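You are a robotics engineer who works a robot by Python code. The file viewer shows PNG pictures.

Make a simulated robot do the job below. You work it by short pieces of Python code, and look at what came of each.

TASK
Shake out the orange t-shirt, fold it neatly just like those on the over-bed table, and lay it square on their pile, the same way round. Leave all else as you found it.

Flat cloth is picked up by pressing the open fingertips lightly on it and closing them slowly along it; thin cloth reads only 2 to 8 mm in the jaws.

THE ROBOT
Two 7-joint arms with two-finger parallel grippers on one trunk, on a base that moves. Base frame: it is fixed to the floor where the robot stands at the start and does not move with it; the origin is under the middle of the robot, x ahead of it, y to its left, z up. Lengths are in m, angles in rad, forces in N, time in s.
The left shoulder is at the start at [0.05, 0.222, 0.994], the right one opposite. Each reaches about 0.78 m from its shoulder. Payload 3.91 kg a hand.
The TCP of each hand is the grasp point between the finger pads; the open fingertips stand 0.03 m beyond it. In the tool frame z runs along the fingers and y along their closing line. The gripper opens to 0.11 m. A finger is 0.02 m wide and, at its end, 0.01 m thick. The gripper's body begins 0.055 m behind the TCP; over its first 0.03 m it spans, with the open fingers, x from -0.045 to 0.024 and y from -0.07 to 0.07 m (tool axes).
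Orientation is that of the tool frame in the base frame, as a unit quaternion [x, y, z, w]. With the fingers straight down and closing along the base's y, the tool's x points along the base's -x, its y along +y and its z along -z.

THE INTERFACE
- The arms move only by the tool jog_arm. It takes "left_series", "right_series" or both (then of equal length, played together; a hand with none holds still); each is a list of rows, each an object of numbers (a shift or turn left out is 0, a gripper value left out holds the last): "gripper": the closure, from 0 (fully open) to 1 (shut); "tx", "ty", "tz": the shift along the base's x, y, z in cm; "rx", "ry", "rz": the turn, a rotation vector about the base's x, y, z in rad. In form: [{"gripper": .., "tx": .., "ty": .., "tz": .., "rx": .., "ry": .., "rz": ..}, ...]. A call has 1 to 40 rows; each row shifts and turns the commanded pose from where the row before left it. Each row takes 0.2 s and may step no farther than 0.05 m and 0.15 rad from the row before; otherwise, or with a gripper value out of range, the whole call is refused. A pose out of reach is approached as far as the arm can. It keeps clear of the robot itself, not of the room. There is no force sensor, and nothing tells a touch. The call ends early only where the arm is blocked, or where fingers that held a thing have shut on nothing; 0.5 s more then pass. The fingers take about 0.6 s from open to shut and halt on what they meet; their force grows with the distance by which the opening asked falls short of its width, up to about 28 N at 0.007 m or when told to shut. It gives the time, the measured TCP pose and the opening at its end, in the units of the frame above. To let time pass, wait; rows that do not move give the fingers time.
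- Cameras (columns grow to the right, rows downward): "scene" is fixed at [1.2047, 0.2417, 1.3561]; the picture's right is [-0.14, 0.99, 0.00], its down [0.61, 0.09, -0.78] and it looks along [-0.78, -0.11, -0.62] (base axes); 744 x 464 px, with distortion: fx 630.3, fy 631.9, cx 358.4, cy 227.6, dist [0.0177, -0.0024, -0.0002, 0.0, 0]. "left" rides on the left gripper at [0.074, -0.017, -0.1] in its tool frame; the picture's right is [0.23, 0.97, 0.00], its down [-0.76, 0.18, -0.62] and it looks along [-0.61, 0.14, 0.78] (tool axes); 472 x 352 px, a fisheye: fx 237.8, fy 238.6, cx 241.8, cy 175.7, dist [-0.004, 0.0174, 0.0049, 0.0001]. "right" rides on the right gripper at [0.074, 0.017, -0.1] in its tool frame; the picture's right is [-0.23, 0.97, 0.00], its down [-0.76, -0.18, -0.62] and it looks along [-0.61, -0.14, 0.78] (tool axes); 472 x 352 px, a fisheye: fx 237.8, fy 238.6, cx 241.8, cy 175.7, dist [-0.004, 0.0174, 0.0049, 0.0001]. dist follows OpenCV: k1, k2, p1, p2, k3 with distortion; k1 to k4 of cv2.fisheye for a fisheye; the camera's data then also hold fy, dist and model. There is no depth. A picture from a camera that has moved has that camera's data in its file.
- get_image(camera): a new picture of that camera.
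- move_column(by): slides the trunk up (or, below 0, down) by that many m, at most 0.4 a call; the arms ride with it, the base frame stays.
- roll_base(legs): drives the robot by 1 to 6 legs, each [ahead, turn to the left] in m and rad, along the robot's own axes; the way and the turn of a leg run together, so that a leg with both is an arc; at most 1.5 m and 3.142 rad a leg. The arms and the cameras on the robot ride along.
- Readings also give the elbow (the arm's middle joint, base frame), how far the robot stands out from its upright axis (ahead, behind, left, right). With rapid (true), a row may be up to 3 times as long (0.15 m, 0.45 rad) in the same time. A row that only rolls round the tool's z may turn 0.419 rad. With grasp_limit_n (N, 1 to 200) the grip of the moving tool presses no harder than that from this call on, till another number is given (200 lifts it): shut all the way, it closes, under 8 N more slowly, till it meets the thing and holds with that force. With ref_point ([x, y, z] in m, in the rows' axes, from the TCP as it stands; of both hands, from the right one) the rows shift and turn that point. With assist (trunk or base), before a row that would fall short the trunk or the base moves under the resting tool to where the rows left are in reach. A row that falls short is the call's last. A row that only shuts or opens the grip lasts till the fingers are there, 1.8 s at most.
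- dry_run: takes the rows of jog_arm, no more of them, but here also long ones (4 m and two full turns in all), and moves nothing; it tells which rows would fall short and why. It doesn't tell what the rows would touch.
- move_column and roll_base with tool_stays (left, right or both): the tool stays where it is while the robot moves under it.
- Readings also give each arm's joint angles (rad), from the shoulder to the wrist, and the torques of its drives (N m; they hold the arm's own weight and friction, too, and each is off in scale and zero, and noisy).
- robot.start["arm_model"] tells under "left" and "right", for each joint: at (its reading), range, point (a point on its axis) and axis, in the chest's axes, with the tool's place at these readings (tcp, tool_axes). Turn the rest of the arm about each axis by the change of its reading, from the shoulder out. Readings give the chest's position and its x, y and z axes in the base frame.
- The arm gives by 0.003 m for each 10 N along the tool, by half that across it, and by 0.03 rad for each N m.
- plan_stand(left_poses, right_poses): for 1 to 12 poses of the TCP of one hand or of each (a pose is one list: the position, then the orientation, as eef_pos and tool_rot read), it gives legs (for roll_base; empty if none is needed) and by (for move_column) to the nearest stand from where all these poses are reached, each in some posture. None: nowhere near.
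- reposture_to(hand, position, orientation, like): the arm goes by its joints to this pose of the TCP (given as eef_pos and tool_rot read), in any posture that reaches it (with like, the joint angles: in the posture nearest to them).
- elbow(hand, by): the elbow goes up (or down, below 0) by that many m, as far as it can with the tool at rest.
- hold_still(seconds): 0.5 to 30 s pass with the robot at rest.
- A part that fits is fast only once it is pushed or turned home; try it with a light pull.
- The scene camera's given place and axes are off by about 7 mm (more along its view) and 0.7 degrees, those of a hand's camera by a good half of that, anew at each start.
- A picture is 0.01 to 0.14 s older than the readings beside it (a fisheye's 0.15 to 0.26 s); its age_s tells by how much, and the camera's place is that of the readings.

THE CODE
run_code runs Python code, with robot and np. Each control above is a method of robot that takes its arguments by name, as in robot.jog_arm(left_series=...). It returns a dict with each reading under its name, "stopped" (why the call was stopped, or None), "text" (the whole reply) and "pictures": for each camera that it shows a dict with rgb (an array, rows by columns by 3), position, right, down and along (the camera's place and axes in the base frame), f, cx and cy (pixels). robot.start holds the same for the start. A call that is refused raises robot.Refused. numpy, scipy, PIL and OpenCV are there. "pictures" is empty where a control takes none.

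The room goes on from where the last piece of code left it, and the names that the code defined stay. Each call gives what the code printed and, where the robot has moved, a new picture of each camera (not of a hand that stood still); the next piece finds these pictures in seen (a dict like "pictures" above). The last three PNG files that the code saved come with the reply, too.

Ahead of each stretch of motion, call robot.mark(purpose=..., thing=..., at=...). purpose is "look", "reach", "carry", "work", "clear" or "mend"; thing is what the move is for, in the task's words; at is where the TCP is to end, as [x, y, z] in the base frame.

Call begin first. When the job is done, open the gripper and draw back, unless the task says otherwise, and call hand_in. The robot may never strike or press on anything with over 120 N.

Request:
begin()

```text
The code runs in /workdir/runs/start0.
time: 0.0
left_eef_pos: [0.3355, 0.332, 1.0127]
left_tool_rot: [0.0, 1.0, 0.0, 0.001]
left_width: 0.11
left_joint angles: [-0.098, 2.142, 0.485, 1.915, 2.229, -1.676, 0.552]
left_joint torques: [6.27, 7.72, 4.78, -3.22, 0.0, -0.09, 0.01]
left_elbow: [0.084, 0.468, 1.16]
right_eef_pos: [0.4784, -0.0748, 0.9118]
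right_tool_rot: [-0.001, 1.0, 0.0, 0.0]
right_width: 0.11
right_joint angles: [1.824, 0.387, -1.581, 1.445, -1.347, 1.684, -2.073]
right_joint torques: [11.13, -0.19, 4.24, -0.77, 0.07, 0.06, -0.14]
right_elbow: [0.324, -0.316, 1.065]
trunk travel left (down, up): [-0.236, 0.246]
robot x, y, heading: [0.0001, -0.0017, 0.001]
stands out: [0.52, 0.29, 0.54, 0.38]
chest position: [-0.0, 0.0, 0.9942]
chest axes: [[1.0, 0.0, 0.0], [0.0, 1.0, 0.0], [0.0, 0.0, 1.0]]
at 0 s; pictures: scene, right, left
```

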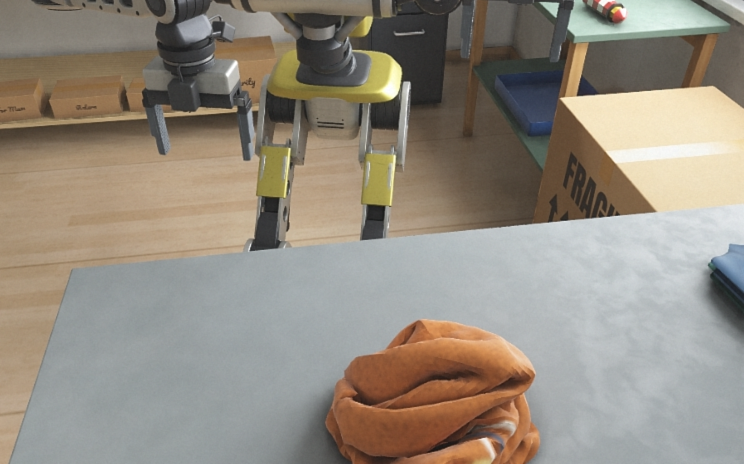

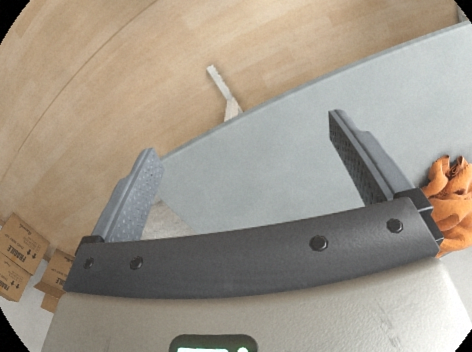

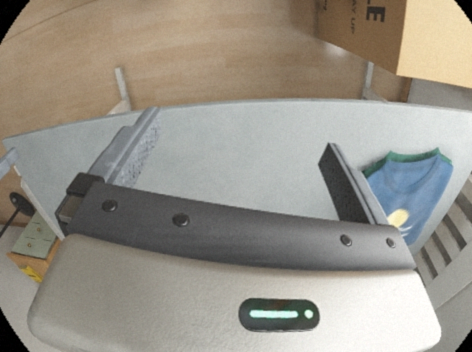

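```python
import numpy as np, cv2
from PIL import Image
print(robot.start.keys())
for k,v in robot.start.items():
    if k!='pictures': print(k, v)
for c,p in robot.start['pictures'].items():
    print(c,{k:v for k,v in p.items() if k!='rgb'})
    im=Image.fromarray(p['rgb']); im=im.resize((im.width*2,im.height*2),Image.LANCZOS); im.save(f's_{c}.png')
```

```text
dict_keys(['stopped', 'text', 'time', 'left_eef_pos', 'left_tool_rot', 'left_width', 'left_joint angles', 'left_joint torques', 'left_elbow', 'right_eef_pos', 'right_tool_rot', 'right_width', 'right_joint angles', 'right_joint torques', 'right_elbow', 'trunk travel left (down, up)', 'robot x, y, heading', 'stands out', 'chest position', 'chest axes', 'pictures', 'arm_model'])
stopped None
text time: 0.0
left_eef_pos: [0.3355, 0.332, 1.0127]
left_tool_rot: [0.0, 1.0, 0.0, 0.001]
left_width: 0.11
left_joint angles: [-0.098, 2.142, 0.485, 1.915, 2.229, -1.676, 0.552]
left_joint torques: [6.27, 7.72, 4.78, -3.22, 0.0, -0.09, 0.01]
left_elbow: [0.084, 0.468, 1.16]
right_eef_pos: [0.4784, -0.0748, 0.9118]
right_tool_rot: [-0.001, 1.0, 0.0, 0.0]
right_width: 0.11
right_joint angles: [1.824, 0.387, -1.581, 1.445, -1.347, 1.684, -2.073]
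right_joint torques: [11.13, -0.19, 4.24, -0.77, 0.07, 0.06, -0.14]
right_elbow: [0.324, -0.316, 1.065]
trunk travel left (down, up): [-0.236, 0.246]
robot x, y, heading: [0.0001, -0.0017, 0.001]
stands out: [0.52, 0.29, 0.54, 0.38]
chest position: [-0.0, 0.0, 0.9942]
chest axes: [[1.0, 0.0, 0.0], [0.0, 1.0, 0.0], [0.0, 0.0, 1.0]]
time 0.0
left_eef_pos [0.3355, 0.332, 1.0127]
left_tool_rot [0.0, 1.0, 0.0, 0.001]
left_width 0.11
left_joint angles [-0.098, 2.142, 0.485, 1.915, 2.229, -1.676, 0.552]
left_joint torques [6.27, 7.72, 4.78, -3.22, 0.0, -0.09, 0.01]
left_elbow [0.084, 0.468, 1.16]
right_eef_pos [0.4784, -0.0748, 0.9118]
right_tool_rot [-0.001, 1.0, 0.0, 0.0]
right_width 0.11
right_joint angles [1.824, 0.387, -1.581, 1.445, -1.347, 1.684, -2.073]
right_joint torques [11.13, -0.19, 4.24, -0.77, 0.07, 0.06, -0.14]
right_elbow [0.324, -0.316, 1.065]
trunk travel left (down, up) [-0.236, 0.246]
robot x, y, heading [0.0001, -0.0017, 0.001]
stands out [0.52, 0.29, 0.54, 0.38]
chest position [-0.0, 0.0, 0.9942]
chest axes [[1.0, 0.0, 0.0], [0.0, 1.0, 0.0], [0.0, 0.0, 1.0]]
arm_model {'left': {'at': [-0.09774, 2.14065, 0.4852, 1.91463, 2.22809, -1.67552, 0.55152], 'range': [[-1.15192, 2.96706], [-0.40143, 2.56563], [-2.56563, 2.56563], [0.03491, 2.51327], [-2.86234, 2.86234], [-2.00713, 2.00713], [-3.00197, 3.00197]], 'point': [[0.05, 0.1578, 0.0], [0.05, 0.2222, 0.0], [0.0547, 0.2974, 0.0479], [0.084, 0.4678, 0.1659], [0.1693, 0.4339, 0.1878], [0.3352, 0.332, 0.2085], [0.3353, 0.332, 0.1535]], 'axis': [[0.0, -1.0, 0.0], [0.9952, 0.0, -0.0975], [-0.0526, -0.842, -0.537], [0.3915, 0.4773, -0.7867], [-0.8472, 0.5207, -0.1057], [-0.5236, -0.852, -0.0009], [-0.0015, -0.0002, 1.0]], 'slides': [False, False, False, False, False, False, False], 'tcp': [0.3355, 0.332, 0.0185], 'tool_axes':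 [[-1.0, -0.0004, -0.0015], [-0.0004, 1.0, 0.0002], [0.0015, 0.0002, -1.0]]}, 'right': {'at': [1.82387, 0.38676, -1.58074, 1.44531, -1.34809, 1.68442, -2.07345], 'range': [[-1.15192, 2.96706], [-0.40143, 2.56563], [-2.56563, 2.56563], [0.03491, 2.51327], [-2.86234, 2.86234], [-2.00713, 2.00713], [-3.00197, 3.00197]], 'point': [[0.05, -0.1578, 0.0], [0.05, -0.2222, 0.0], [0.1301, -0.2559, 0.0207], [0.3242, -0.316, 0.0707], [0.385, -0.2455, 0.0855], [0.4785, -0.0748, 0.1077], [0.4784, -0.0748, 0.0527]], 'axis': [[0.0, -1.0, 0.0], [0.2503, 0.0, -0.9682], [0.8966, -0.3772, 0.2318], [-0.2467, 0.0092, 0.9691], [0.4771, 0.8716, 0.1132], [-0.8772, 0.4801, 0.0001], [-0.0001, -0.0001, -1.0]], 'slides': [False, False, False, False, False, False, False], 'tcp': [0.4784, -0.0748, -0.0823], 'tool_axes': [[-1.0, -0.0018, 0.0001], [-0.0018, 1.0, -0.0001], [-0.0001, -0.0001, -1.0]]}}
scene {'position': array([1.2047, 0.2417, 1.3561]), 'right': array([-0.1419,  0.9899,  0.    ]), 'down': array([ 0.6142,  0.088 , -0.7842]), 'along': array([-0.7763, -0.1113, -0.6205]), 'f': 630.3, 'cx': 358.4, 'cy': 227.6, 'fy': 631.9, 'dist': array([ 0.0177, -0.0024, -0.0002,  0.    ,  0.    ]), 'model': 'radial', 'age_s': 0.051}
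right {'position': array([ 0.4041, -0.0577,  1.0124]), 'right': array([2.253e-01, 9.743e-01, 5.000e-04]), 'down': array([ 0.7616, -0.1764,  0.6235]), 'along': array([ 0.6076, -0.14  , -0.7817]), 'f': 237.8, 'cx': 241.8, 'cy': 175.7, 'fy': 238.6, 'dist': array([-0.004 ,  0.0174,  0.0049,  0.0001]), 'model': 'fisheye', 'age_s': 0.237}
left {'position': array([0.2618, 0.3142, 1.1133]), 'right': array([-2.280e-01,  9.736e-01,  1.000e-04]), 'down': array([0.76  , 0.1779, 0.625 ]), 'along': array([ 0.6085,  0.1427, -0.7807]), 'f': 237.8, 'cx': 241.8, 'cy': 175.7, 'fy': 238.6, 'dist': array([-0.004 ,  0.0174,  0.0049,  0.0001]), 'model': 'fisheye', 'age_s': 0.165}
at 0 s; pictures: s_scene.png, s_right.png, s_left.png
```

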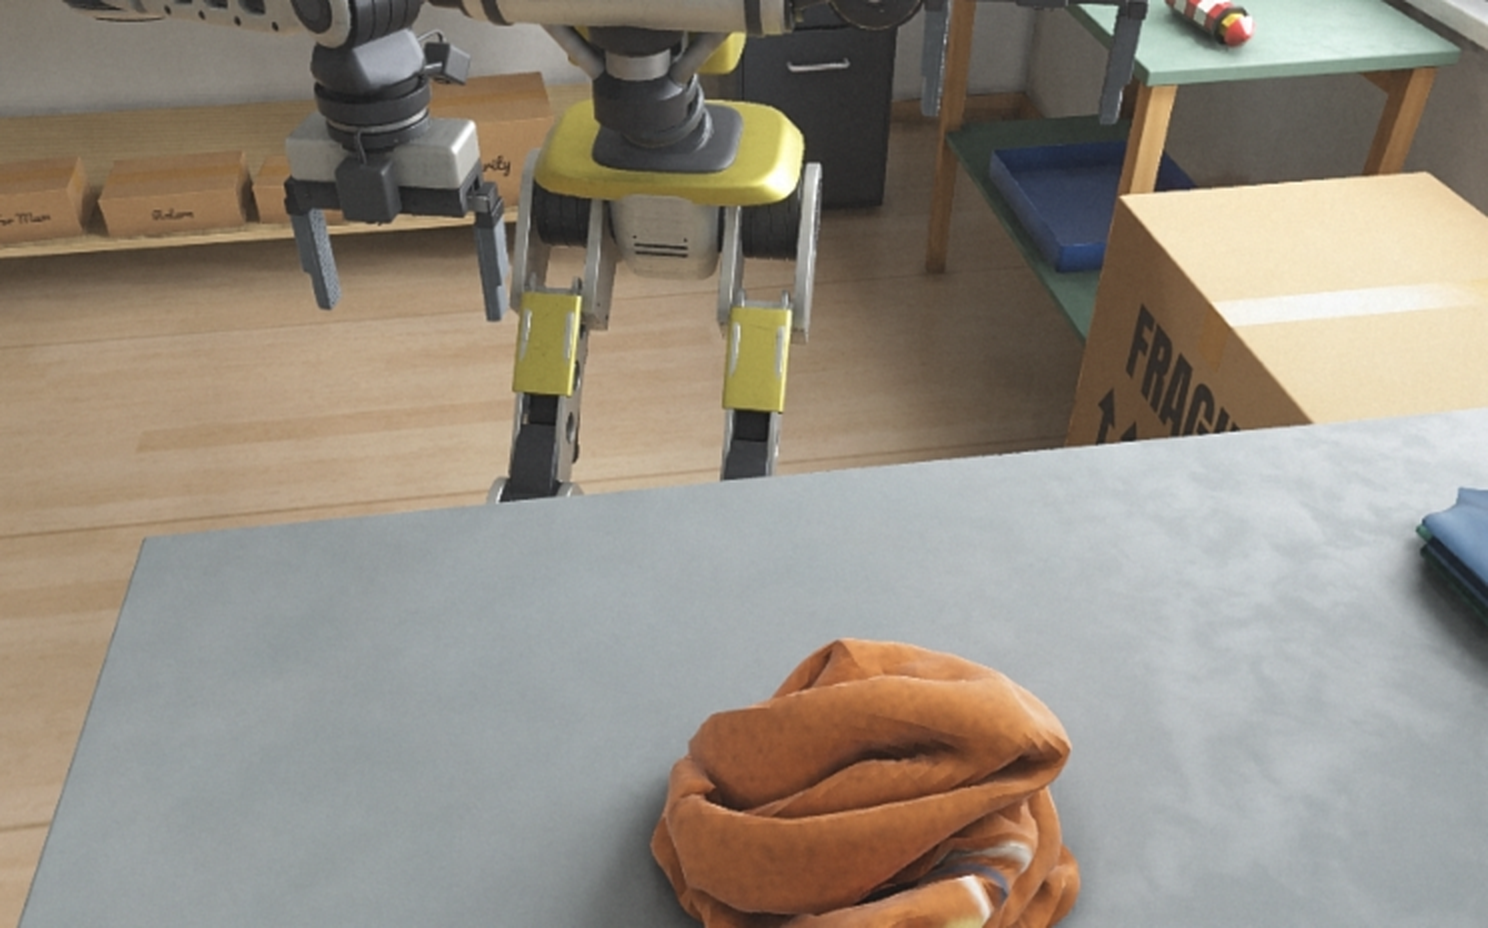

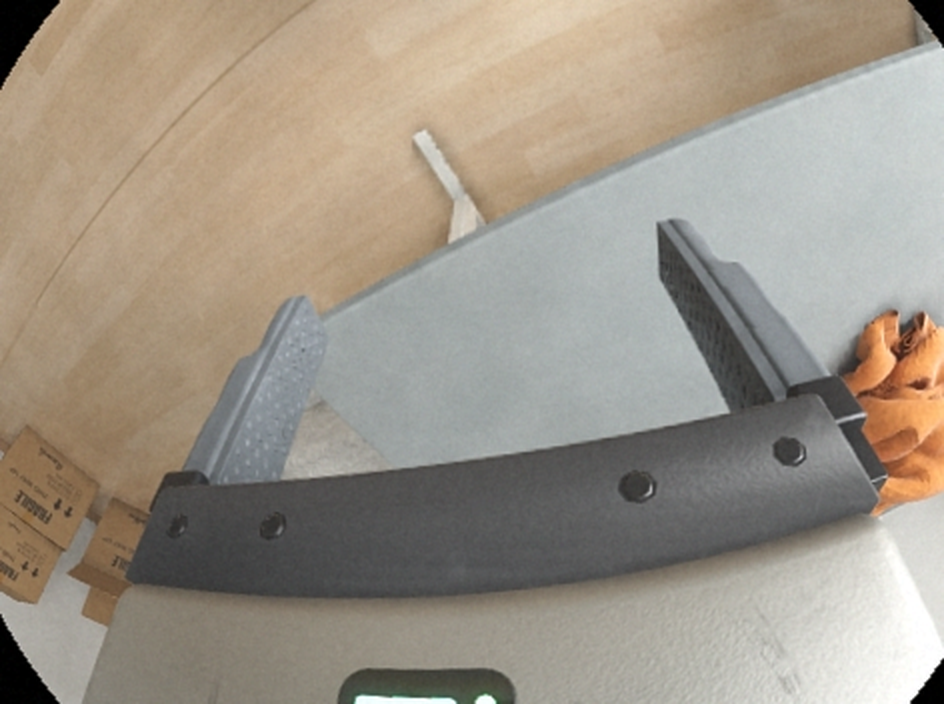

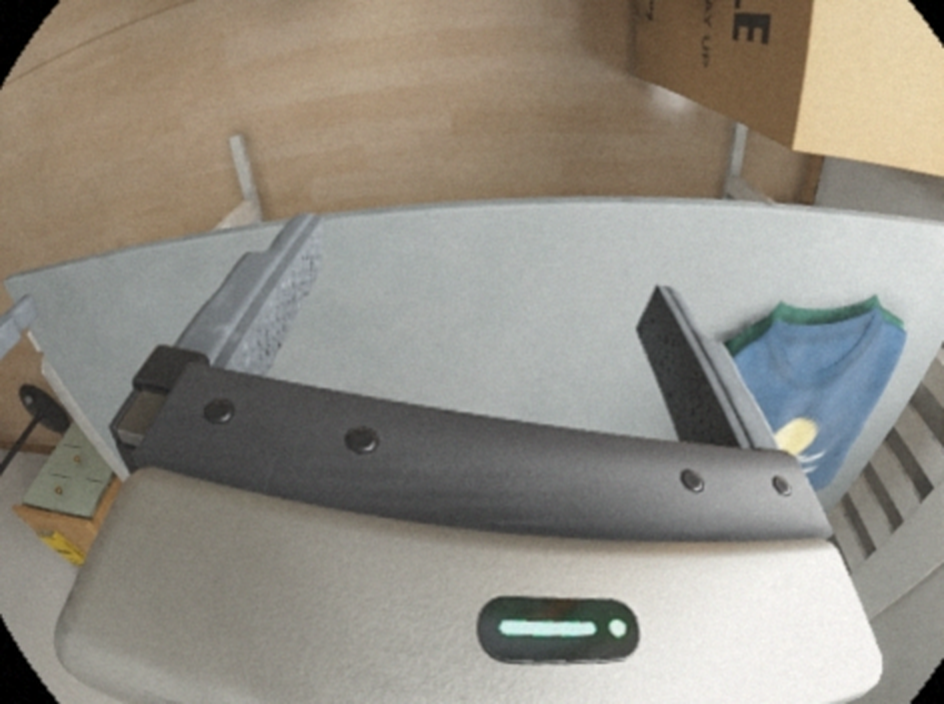

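```python
from scipy.spatial.transform import Rotation as Rot
from scipy.optimize import least_squares
def Rm(p): return np.array([p['right'],p['down'],p['along']],float)
def K(p): return np.array([[p['f'],0,p['cx']],[0,p['fy'],p['cy']],[0,0,1.]])
def ray(p,uv):
    uv=np.array(uv,float).reshape(-1,1,2)
    if p['model']=='fisheye':
        x=(uv[:,0,0]-p['cx'])/p['f']; y=(uv[:,0,1]-p['cy'])/p['fy']
        td=np.hypot(x,y); th=td.copy(); k=p['dist']
        for _ in range(30):
            th=th-(th*(1+k[0]*th**2+k[1]*th**4+k[2]*th**6+k[3]*th**8)-td)/(1+3*k[0]*th**2+5*k[1]*th**4+7*k[2]*th**6+9*k[3]*th**8)
        s=np.sin(th)/np.maximum(td,1e-9)
        d=np.stack([x*s,y*s,np.cos(th)],1)
    else:
        n=cv2.undistortPoints(uv,K(p),np.array(p['dist'],float))[:,0]
        d=np.c_[n,np.ones(len(n))]
    d=d@Rm(p); return d/np.linalg.norm(d,axis=1,keepdims=True)
def proj(p,X):
    X=np.array(X,float).reshape(-1,3)
    c=(X-p['position'])@Rm(p).T
    k=p['dist']
    if p['model']=='fisheye':
        r=np.hypot(c[:,0],c[:,1]); th=np.arctan2(r,c[:,2])
        td=th*(1+k[0]*th**2+k[1]*th**4+k[2]*th**6+k[3]*th**8)
        s=td/np.maximum(r,1e-9); x=c[:,0]*s;y=c[:,1]*s
        bad=th>1.5
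    else:
        x=c[:,0]/c[:,2];y=c[:,1]/c[:,2]; r2=x*x+y*y
        f=1+k[0]*r2+k[1]*r2**2+k[4]*r2**3
        x,y=x*f+2*k[2]*x*y+k[3]*(r2+2*x*x), y*f+k[2]*(r2+2*y*y)+2*k[3]*x*y
        bad=(c[:,2]<0.01)|(r2>2)
    o=np.c_[x*p['f']+p['cx'],y*p['fy']+p['cy']]; o[bad]=-1000
    return o
def onz(p,uv,z):
    d=ray(p,uv); t=(z-p['position'][2])/d[:,2]
    return p['position']+d*t[:,None]
def tri(obs):
    A=np.zeros((3,3));b=np.zeros(3)
    for p,uv in obs:
        d=ray(p,uv)[0]; M=np.eye(3)-np.outer(d,d); A+=M;b+=M@p['position']
    X=np.linalg.solve(A,b)
    return X,[np.round(proj(p,X)[0]-uv,1) for p,uv in obs]
def top(p,z,xr,yr,res=0.001,grid=0.05,name=None):
    # picture: up=+x, left=+y
    xs=np.arange(xr[1],xr[0],-res); ys=np.arange(yr[1],yr[0],-res)
    Y,X=np.meshgrid(ys,xs)
    uv=proj(p,np.c_[X.ravel(),Y.ravel(),np.full(X.size,z)]).astype(np.float32)
    im=cv2.remap(np.ascontiguousarray(p['rgb']),uv[:,0].reshape(X.shape),uv[:,1].reshape(X.shape),cv2.INTER_CUBIC)
    if grid:
        ov=im.copy()
        for x in np.arange(np.ceil(xr[0]/grid)*grid,xr[1],grid):
            r=int(round((xr[1]-x)/res)); cv2.line(ov,(0,r),(im.shape[1],r),(255,255,255),1)
        for y in np.arange(np.ceil(yr[0]/grid)*grid,yr[1],grid):
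            c=int(round((yr[1]-y)/res)); cv2.line(ov,(c,0),(c,im.shape[0]),(255,255,255),1)
        im=cv2.addWeighted(im,0.75,ov,0.25,0)
        for x in np.arange(np.ceil(xr[0]/grid)*grid,xr[1],grid):
            r=int(round((xr[1]-x)/res)); cv2.putText(im,f'{x:.2f}',(2,r-2),cv2.FONT_HERSHEY_SIMPLEX,0.4,(255,255,0),1,cv2.LINE_AA)
        for y in np.arange(np.ceil(yr[0]/grid)*grid,yr[1],grid):
            c=int(round((yr[1]-y)/res)); cv2.putText(im,f'{y:.2f}',(c+2,12),cv2.FONT_HERSHEY_SIMPLEX,0.35,(0,255,255),1,cv2.LINE_AA)
    if name: Image.fromarray(im).save(name)
    return im
def big(p,name,s=2,box=None):
    im=Image.fromarray(p['rgb'])
    if box: im=im.crop(box)
    im=im.resize((int(im.width*s),int(im.height*s)),Image.LANCZOS); im.save(name)
P0=robot.start['pictures']
S,L,R=P0['scene'],P0['left'],P0['right']
for z in [0.6,0.65,0.7,0.72,0.75,0.8]:
    print(z)
    print(' S',onz(S,[(72,269),(400,236),(743,204),(10,463)],z).round(3).tolist())
    print(' L',onz(L,[(4,139),(250,100),(400,104),(471,112)],z).round(3).tolist())
    print(' R',onz(R,[(165,158),(300,90),(465,24)],z).round(3).tolist())
print(tri([(S,(72,269)),(L,(4,139))]))
```

```text
0.6
 S [[0.448, -0.382, 0.6], [0.273, 0.188, 0.6], [0.073, 0.863, 0.6], [0.813, -0.275, 0.6]]
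 L [[0.692, -0.449, 0.6], [0.444, 0.376, 0.6], [0.335, 0.755, 0.6], [0.249, 1.051, 0.6]]
 R [[0.639, -0.283, 0.6], [0.555, 0.016, 0.6], [0.442, 0.404, 0.6]]
0.65
 S [[0.498, -0.34, 0.65], [0.335, 0.192, 0.65], [0.148, 0.822, 0.65], [0.839, -0.241, 0.65]]
 L [[0.65, -0.375, 0.65], [0.427, 0.37, 0.65], [0.328, 0.712, 0.65], [0.25, 0.98, 0.65]]
 R [[0.611, -0.256, 0.65], [0.537, 0.007, 0.65], [0.437, 0.348, 0.65]]
0.7
 S [[0.548, -0.299, 0.7], [0.396, 0.195, 0.7], [0.223, 0.781, 0.7], [0.865, -0.206, 0.7]]
 L [[0.608, -0.3, 0.7], [0.409, 0.364, 0.7], [0.321, 0.669, 0.7], [0.251, 0.908, 0.7]]
 R [[0.582, -0.228, 0.7], [0.519, -0.002, 0.7], [0.433, 0.292, 0.7]]
0.72
 S [[0.568, -0.283, 0.72], [0.421, 0.197, 0.72], [0.253, 0.764, 0.72], [0.876, -0.193, 0.72]]
 L [[0.592, -0.271, 0.72], [0.402, 0.362, 0.72], [0.318, 0.652, 0.72], [0.252, 0.879, 0.72]]
 R [[0.571, -0.217, 0.72], [0.511, -0.005, 0.72], [0.431, 0.269, 0.72]]
0.75
 S [[0.598, -0.258, 0.75], [0.458, 0.199, 0.75], [0.298, 0.739, 0.75], [0.891, -0.172, 0.75]]
 L [[0.566, -0.226, 0.75], [0.391, 0.358, 0.75], [0.314, 0.626, 0.75], [0.253, 0.836, 0.75]]
 R [[0.554, -0.201, 0.75], [0.5, -0.011, 0.75], [0.428, 0.236, 0.75]]
0.8
 S [[0.648, -0.217, 0.8], [0.519, 0.202, 0.8], [0.372, 0.698, 0.8], [0.917, -0.138, 0.8]]
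 L [[0.525, -0.152, 0.8], [0.373, 0.352, 0.8], [0.307, 0.583, 0.8], [0.254, 0.764, 0.8]]
 R [[0.525, -0.174, 0.8], [0.482, -0.02, 0.8], [0.423, 0.18, 0.8]]
(array([ 0.58528583, -0.2659187 ,  0.73061029]), [array([3. , 3.4]), array([-2.2,  0.3])])
at 0 s; pictures: none, as the robot has not moved
```

```python
ZT=0.735
top(S,ZT,(0.1,1.3),(-0.5,1.2),res=0.0015,grid=0.1,name='a.png')
top(L,ZT,(0.1,1.3),(-0.5,1.2),res=0.0015,grid=0.1,name='b.png')
top(R,ZT,(0.1,1.3),(-0.5,1.2),res=0.0015,grid=0.1,name='c.png')
```

```text
at 0 s; pictures: a.png, b.png, c.png
```

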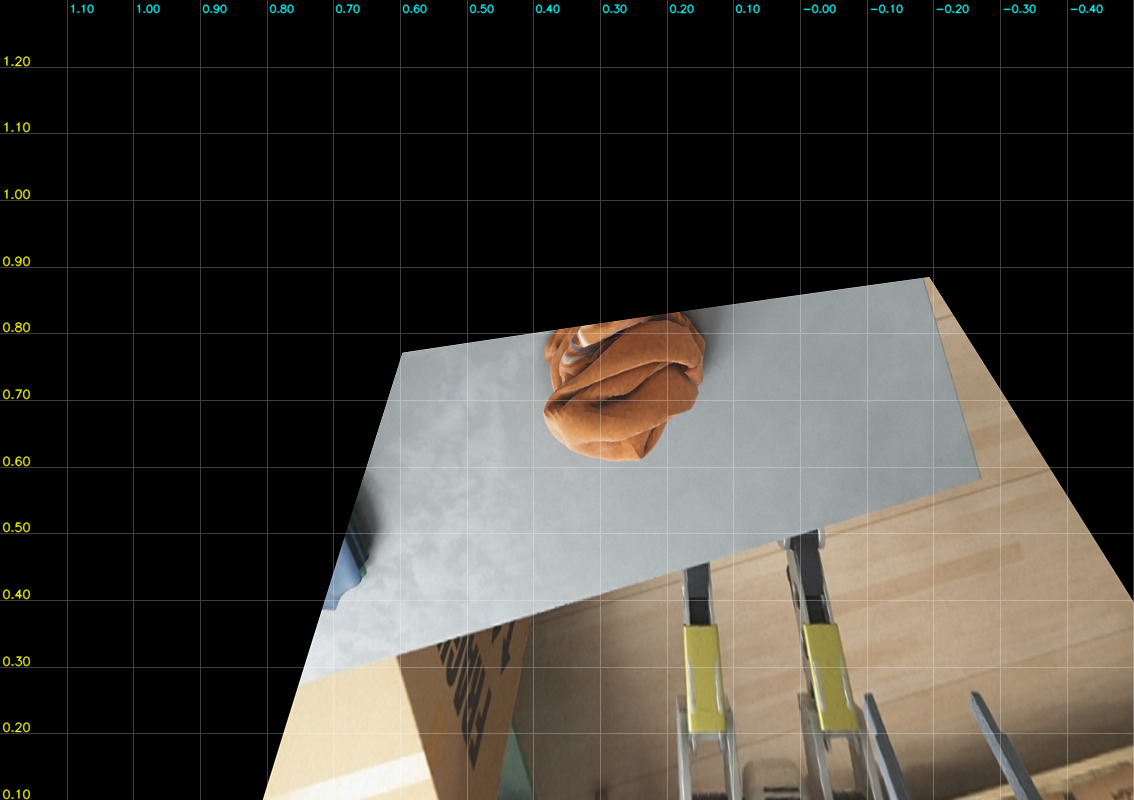

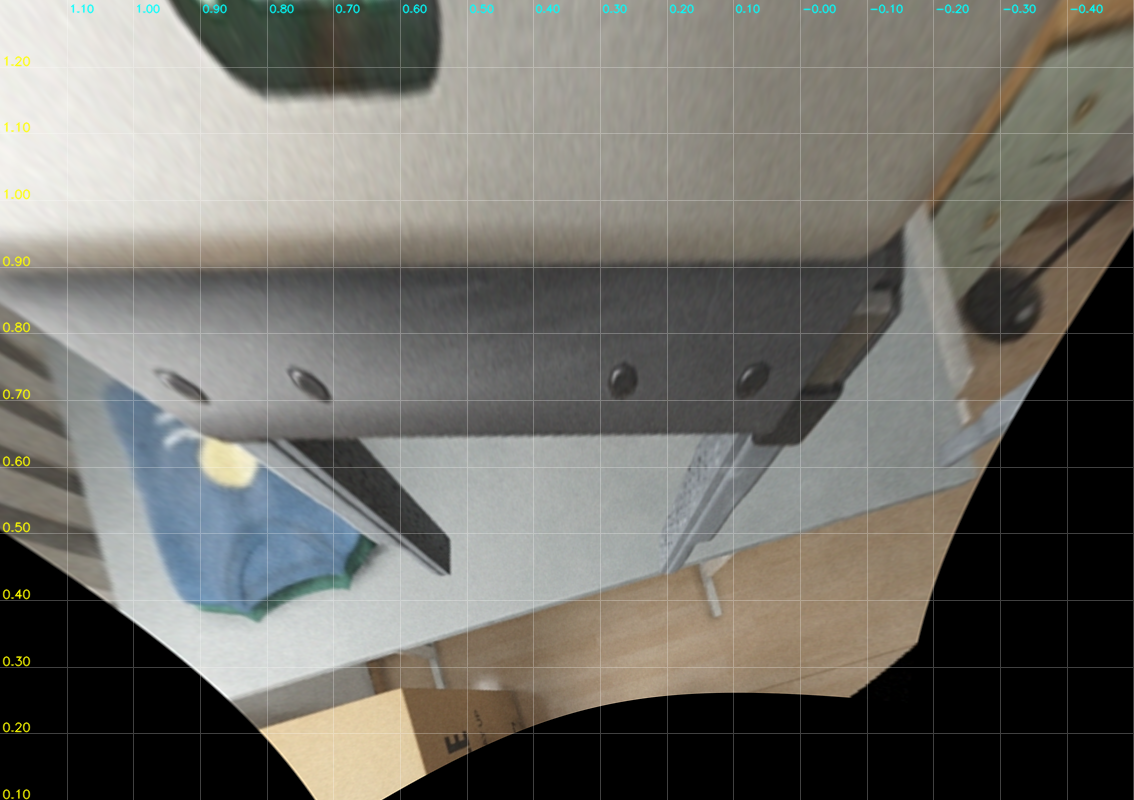

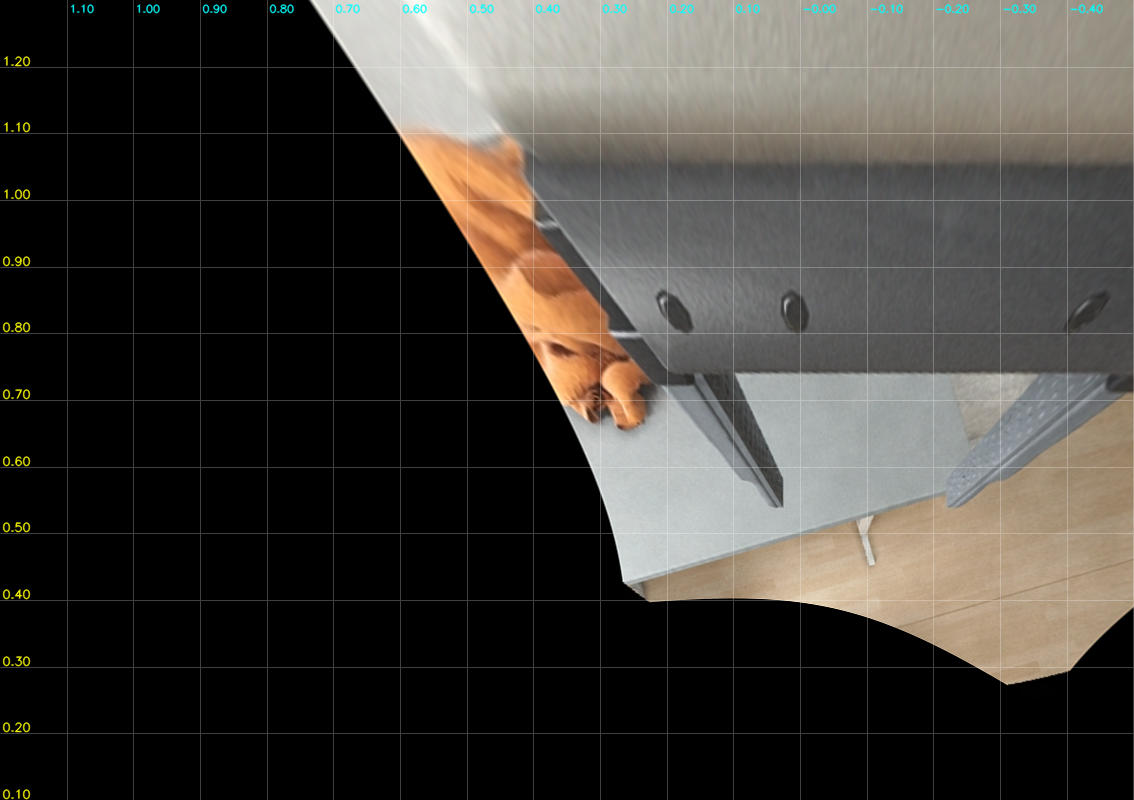

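```python
C0=np.array([0.58,-0.262]); TH=np.radians(16.7)
U=np.array([np.cos(TH),np.sin(TH)]); V=np.array([-np.sin(TH),np.cos(TH)])
def w2t(X):
    X=np.array(X,float); o=X.copy(); d=X[...,:2]-C0; o[...,0]=d@U; o[...,1]=d@V; return o
def t2w(X):
    X=np.array(X,float); o=X.copy(); o[...,:2]=C0+X[...,0:1]*U+X[...,1:2]*V; return o
print('box bottom',w2t(onz(L,[(318,38)],0)))
for z in [0.5,0.6,0.65,0.7,0.75]:
    print(z,w2t(onz(L,[(397,75),(404,0),(471,88)],z)).round(3).tolist(),w2t(onz(S,[(560,98),(655,211),(713,86)],z)).round(3).tolist())
print('feet',w2t(onz(L,[(118,68),(370,62)],0.03)),w2t(onz(R,[(211,66)],0.03)))
print('robot',w2t([0,0]))
print('wheels',onz(S,[(268,246)],0.2),onz(S,[(272,195),(378,203)],0.35))
for x in [0.0,0.05,0.1,0.15,0.2]:
    d=ray(S,[(330,98),(272,195),(268,246),(272,148)]); t=(x-S['position'][0])/d[:,0]; print(x,(S['position']+d*t[:,None]).round(3).tolist())
big(S,'a.png',4,(200,0,480,260))
big(S,'b.png',4,(300,300,560,464))
big(L,'c.png',6,(340,130,472,260))
```

```text
box bottom [[-0.02860946  0.98500057  0.        ]]
0.5 [[0.005, 1.088, 0.5], [-0.213, 1.076, 0.5], [0.007, 1.442, 0.5]] [[-0.845, 1.142, 0.5], [-0.287, 1.134, 0.5], [-0.849, 1.628, 0.5]]
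0.6 [[-0.019, 1.015, 0.6], [-0.201, 1.006, 0.6], [-0.016, 1.312, 0.6]] [[-0.66, 1.044, 0.6], [-0.167, 1.037, 0.6], [-0.663, 1.473, 0.6]]
0.65 [[-0.03, 0.979, 0.65], [-0.195, 0.971, 0.65], [-0.028, 1.247, 0.65]] [[-0.567, 0.995, 0.65], [-0.106, 0.988, 0.65], [-0.57, 1.395, 0.65]]
0.7 [[-0.042, 0.943, 0.7], [-0.189, 0.935, 0.7], [-0.04, 1.181, 0.7]] [[-0.474, 0.946, 0.7], [-0.046, 0.94, 0.7], [-0.477, 1.318, 0.7]]
0.75 [[-0.054, 0.907, 0.75], [-0.183, 0.9, 0.75], [-0.052, 1.116, 0.75]] [[-0.381, 0.897, 0.75], [0.014, 0.891, 0.75], [-0.384, 1.241, 0.75]]
feet [[0.0226406  0.03095294 0.03      ]
 [0.06382266 1.25228095 0.03      ]] [[0.01071039 0.03276255 0.03      ]]
robot [-0.48024859  0.4176186 ]
wheels [[-0.12166245 -0.20875266  0.2       ]] [[-0.16297739 -0.19447864  0.35      ]
 [-0.16744672  0.09854555  0.35      ]]
0.0 [[0.0, 0.008, 0.738], [0.0, -0.143, 0.47], [0.0, -0.167, 0.306], [0.0, -0.131, 0.603]]
0.05 [[0.05, 0.018, 0.763], [0.05, -0.127, 0.507], [0.05, -0.15, 0.35], [0.05, -0.115, 0.634]]
0.1 [[0.1, 0.027, 0.789], [0.1, -0.111, 0.543], [0.1, -0.133, 0.393], [0.1, -0.1, 0.665]]
0.15 [[0.15, 0.037, 0.815], [0.15, -0.095, 0.58], [0.15, -0.116, 0.437], [0.15, -0.084, 0.696]]
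0.2 [[0.2, 0.047, 0.84], [0.2, -0.079, 0.617], [0.2, -0.1, 0.48], [0.2, -0.069, 0.728]]
at 0 s; pictures: a.png, b.png, c.png
```

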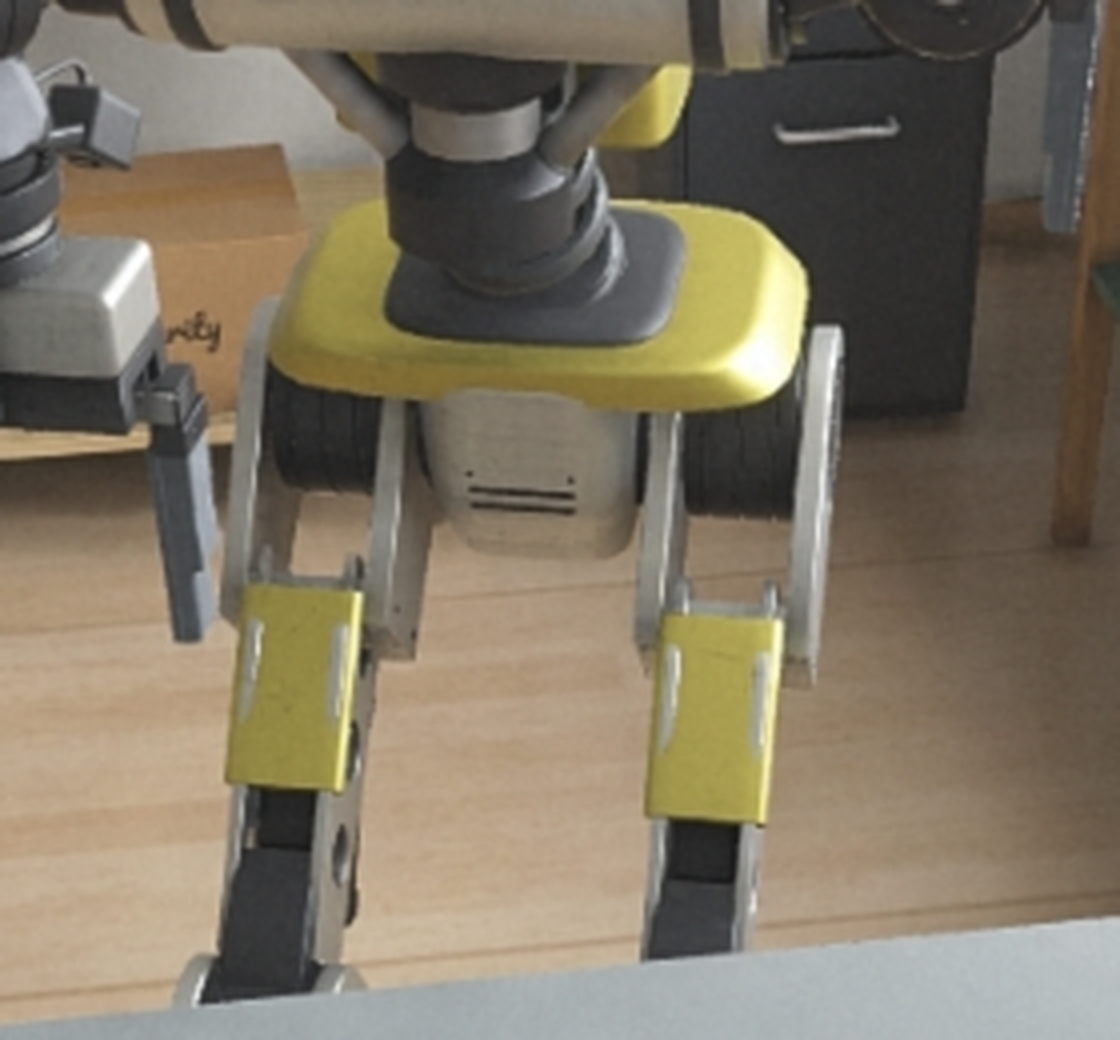

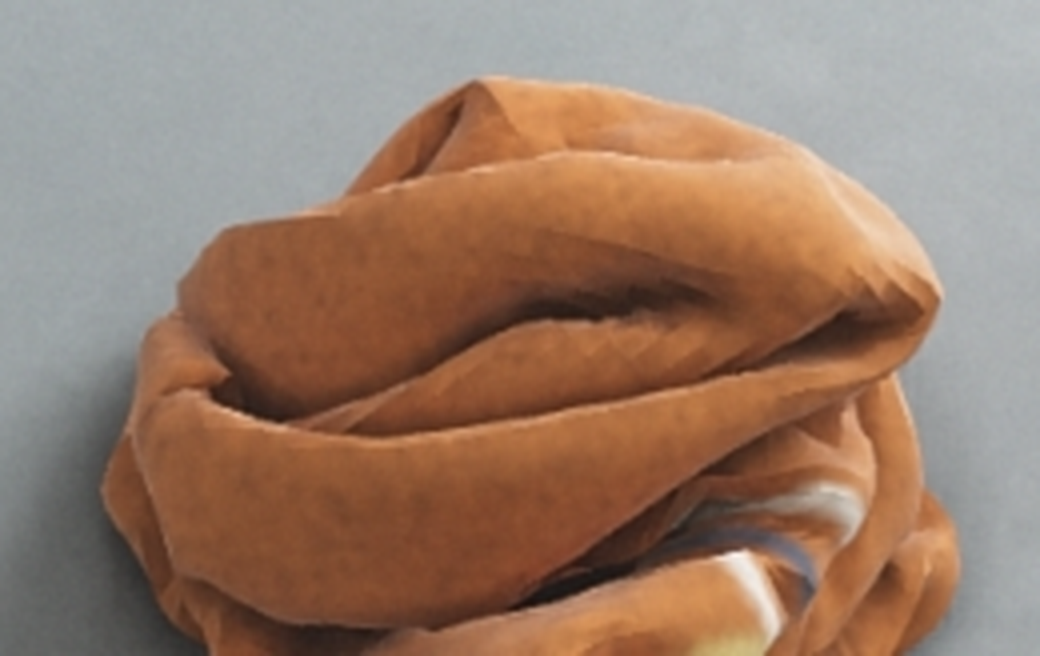

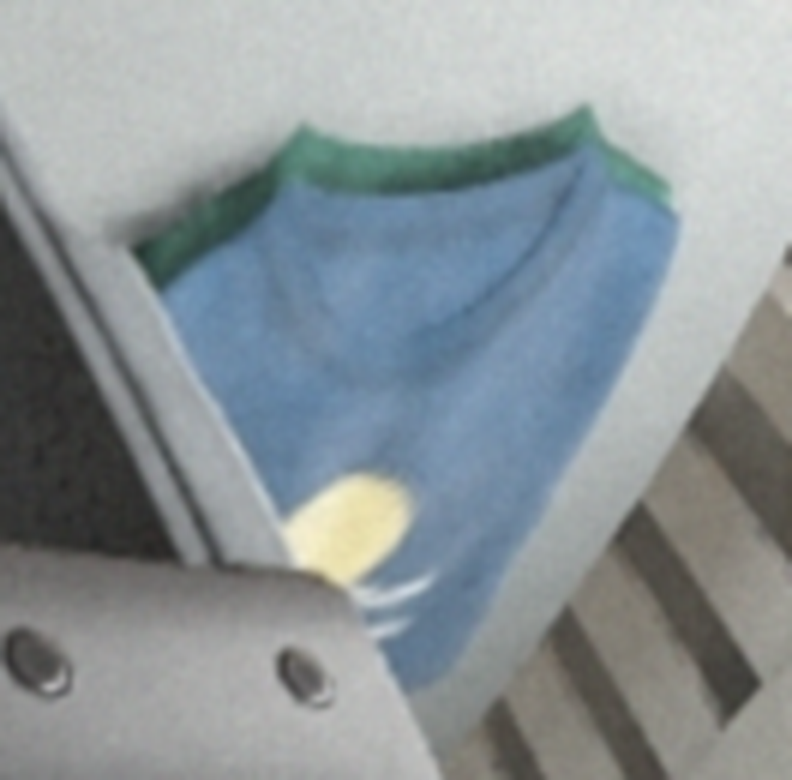

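```python
def show(r):
    print({k:r[k] for k in ['time','stopped','left_width','right_width','robot x, y, heading','chest position','stands out'] if k in r})
    print('L',w2t(r['left_eef_pos']).round(4),'R',w2t(r['right_eef_pos']).round(4),'base',w2t(r['robot x, y, heading'][:2]).round(3))
robot.mark(purpose='reach',thing='orange t-shirt',at=t2w([0.23,0.34,1.06]).tolist())
r=robot.move_column(by=0.15); show(r)
r=robot.roll_base(legs=[[0.03,0.29],[0.2,0.0]]); show(r); print(r['text'])
last=r
```

```text
{'time': 2.4, 'stopped': None, 'left_width': 0.11, 'right_width': 0.11, 'robot x, y, heading': [0.0001, -0.0017, 0.001], 'chest position': [0.0001, -0.0, 1.1446], 'stands out': [0.52, 0.29, 0.54, 0.38]}
L [-0.0635  0.6391  1.1617] R [-0.0435  0.2086  1.0612] base [-0.481  0.416]
{'time': 5.2, 'stopped': None, 'left_width': 0.11, 'right_width': 0.11, 'robot x, y, heading': [0.2209, 0.061, 0.285], 'chest position': [0.2214, 0.0609, 1.1446], 'stands out': [0.52, 0.29, 0.54, 0.38]}
L [0.0866 0.7427 1.1625] R [0.2273 0.3354 1.0613] base [-0.251  0.413]
time: 5.2
left_eef_pos: [0.4495, 0.4743, 1.1625]
left_tool_rot: [-0.144, 0.99, 0.0, 0.001]
left_width: 0.11
left_joint angles: [-0.101, 2.138, 0.489, 1.915, 2.225, -1.676, 0.553]
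left_joint torques: [6.27, 7.35, 4.73, -3.32, 0.01, -0.07, -0.02]
left_elbow: [0.17, 0.534, 1.3101]
right_eef_pos: [0.7013, 0.1246, 1.0613]
right_tool_rot: [-0.143, 0.99, 0.0, 0.0]
right_width: 0.11
right_joint angles: [1.824, 0.387, -1.585, 1.447, -1.347, 1.681, -2.073]
right_joint torques: [11.38, 0.09, 4.35, -0.94, 0.09, 0.07, -0.16]
right_elbow: [0.621, -0.151, 1.215]
trunk travel left (down, up): [-0.387, 0.096]
robot x, y, heading: [0.2209, 0.061, 0.285]
stands out: [0.52, 0.29, 0.54, 0.38]
chest position: [0.2214, 0.0609, 1.1446]
chest axes: [[0.9592, 0.2828, -0.0004], [-0.2828, 0.9592, 0.0], [0.0004, 0.0001, 1.0]]
at 5 s; pictures: scene, right, left
```

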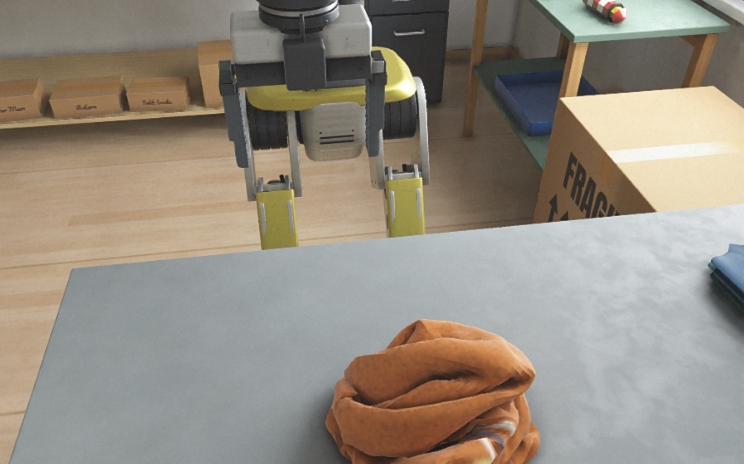

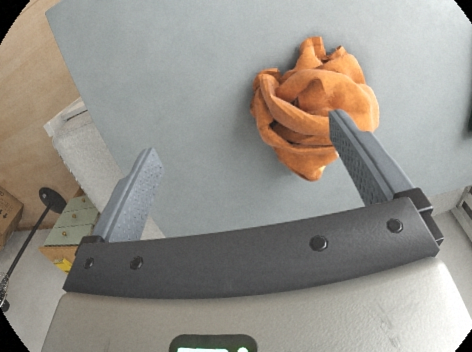

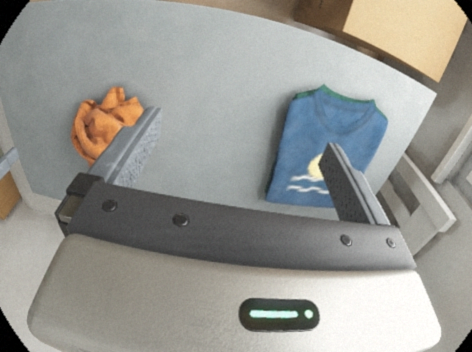

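```python
def ttop(p,z,ur,vr,res=0.001,grid=0.05,name=None,gain=None):
    xs=np.arange(ur[1],ur[0],-res); ys=np.arange(vr[1],vr[0],-res)
    Y,X=np.meshgrid(ys,xs)
    uv=proj(p,t2w(np.c_[X.ravel(),Y.ravel(),np.full(X.size,z)])).astype(np.float32)
    im=cv2.remap(np.ascontiguousarray(p['rgb']),uv[:,0].reshape(X.shape),uv[:,1].reshape(X.shape),cv2.INTER_CUBIC)
    if gain: im=np.clip((im.astype(float)-gain[0])*gain[1],0,255).astype(np.uint8)
    if grid:
        gx=np.arange(np.ceil(ur[0]/grid)*grid,ur[1],grid); gy=np.arange(np.ceil(vr[0]/grid)*grid,vr[1],grid)
        for x in gx:
            for y in gy:
                r=int(round((ur[1]-x)/res)); c=int(round((vr[1]-y)/res))
                cv2.line(im,(c-3,r),(c+3,r),(255,255,255),1); cv2.line(im,(c,r-3),(c,r+3),(255,255,255),1)
        for x in gx:
            r=int(round((ur[1]-x)/res)); cv2.putText(im,f'{x:.2f}',(2,r+4),cv2.FONT_HERSHEY_SIMPLEX,0.4,(255,255,0),1,cv2.LINE_AA)
        for y in gy:
            c=int(round((vr[1]-y)/res)); cv2.putText(im,f'{y:.2f}',(c-13,12),cv2.FONT_HERSHEY_SIMPLEX,0.37,(0,255,255),1,cv2.LINE_AA)
    if name: Image.fromarray(im).save(name)
    return im
P1=dict(seen)
ttop(P1['left'],ZT,(-0.1,1.0),(-0.1,1.4),res=0.0013,grid=0.1,name='a.png')
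ttop(P1['right'],ZT,(-0.1,1.0),(-0.1,1.4),res=0.0013,grid=0.1,name='b.png')
big(P1['right'],'c.png',6,(235,25,395,190))
```

```text
at 5 s; pictures: a.png, b.png, c.png
```

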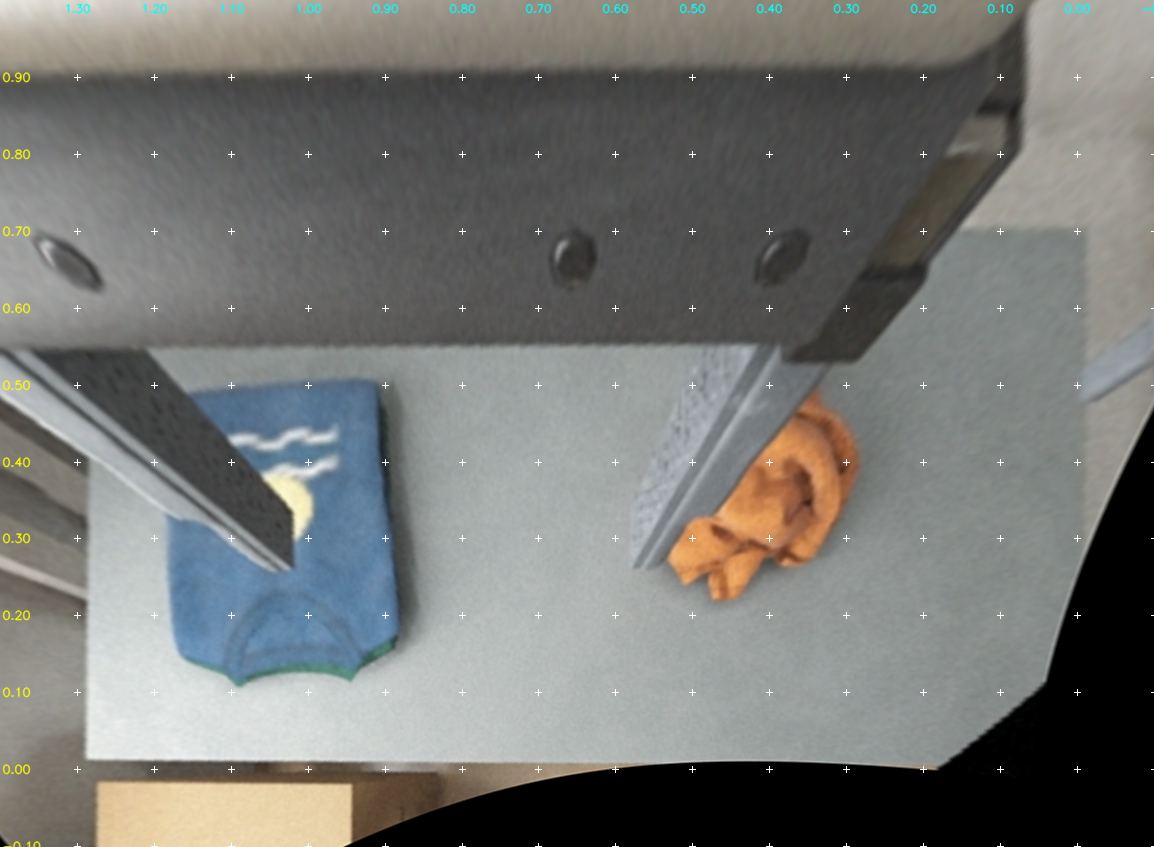

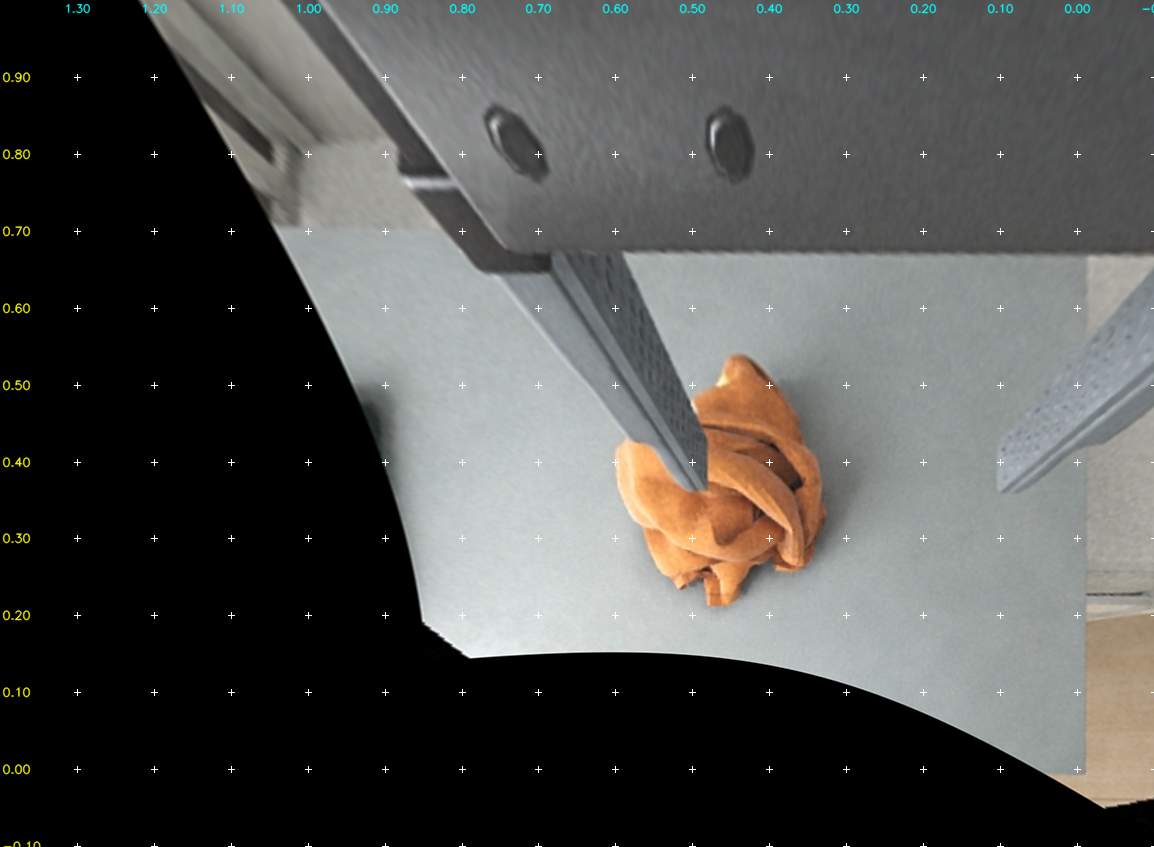

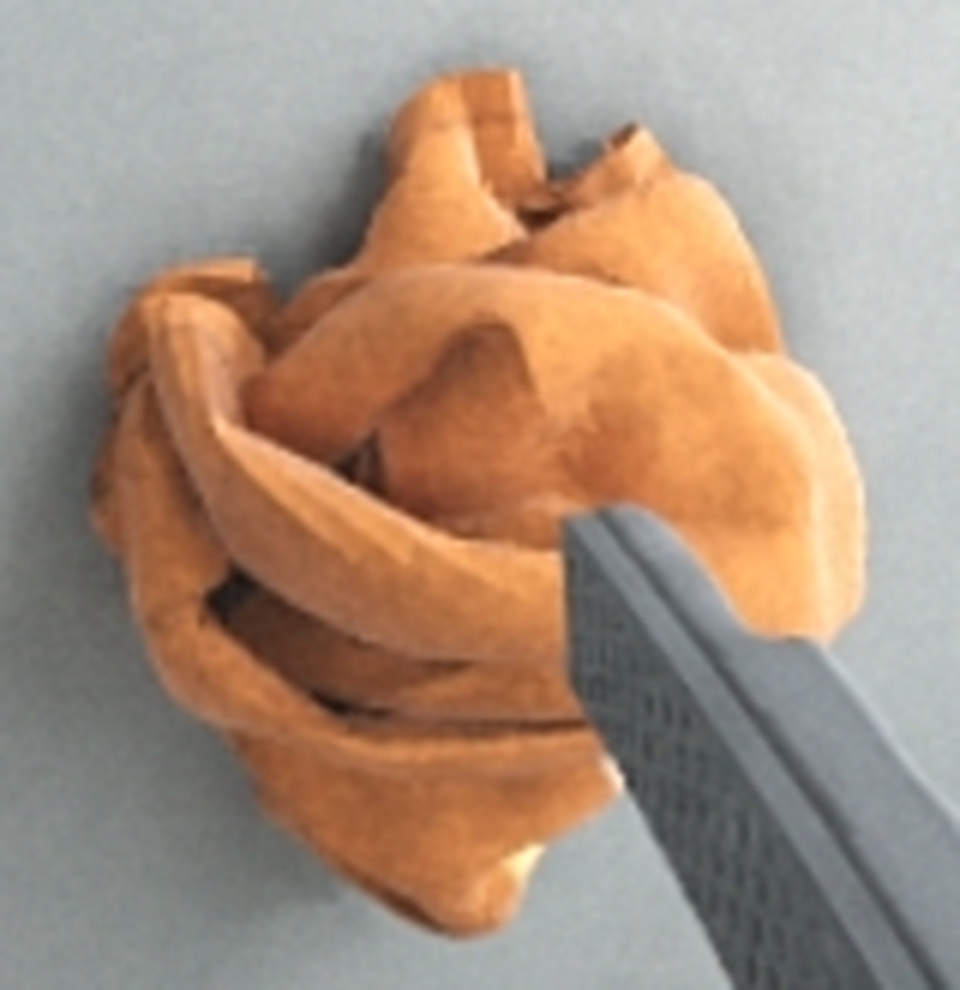

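```python
big(P1['left'],'a.png',7,(250,70,400,220))
big(P1['left'],'b.png',9,(60,75,160,175))
big(P1['scene'],'c.png',10,(690,230,744,320))
```

```text
at 5 s; pictures: a.png, b.png, c.png
```

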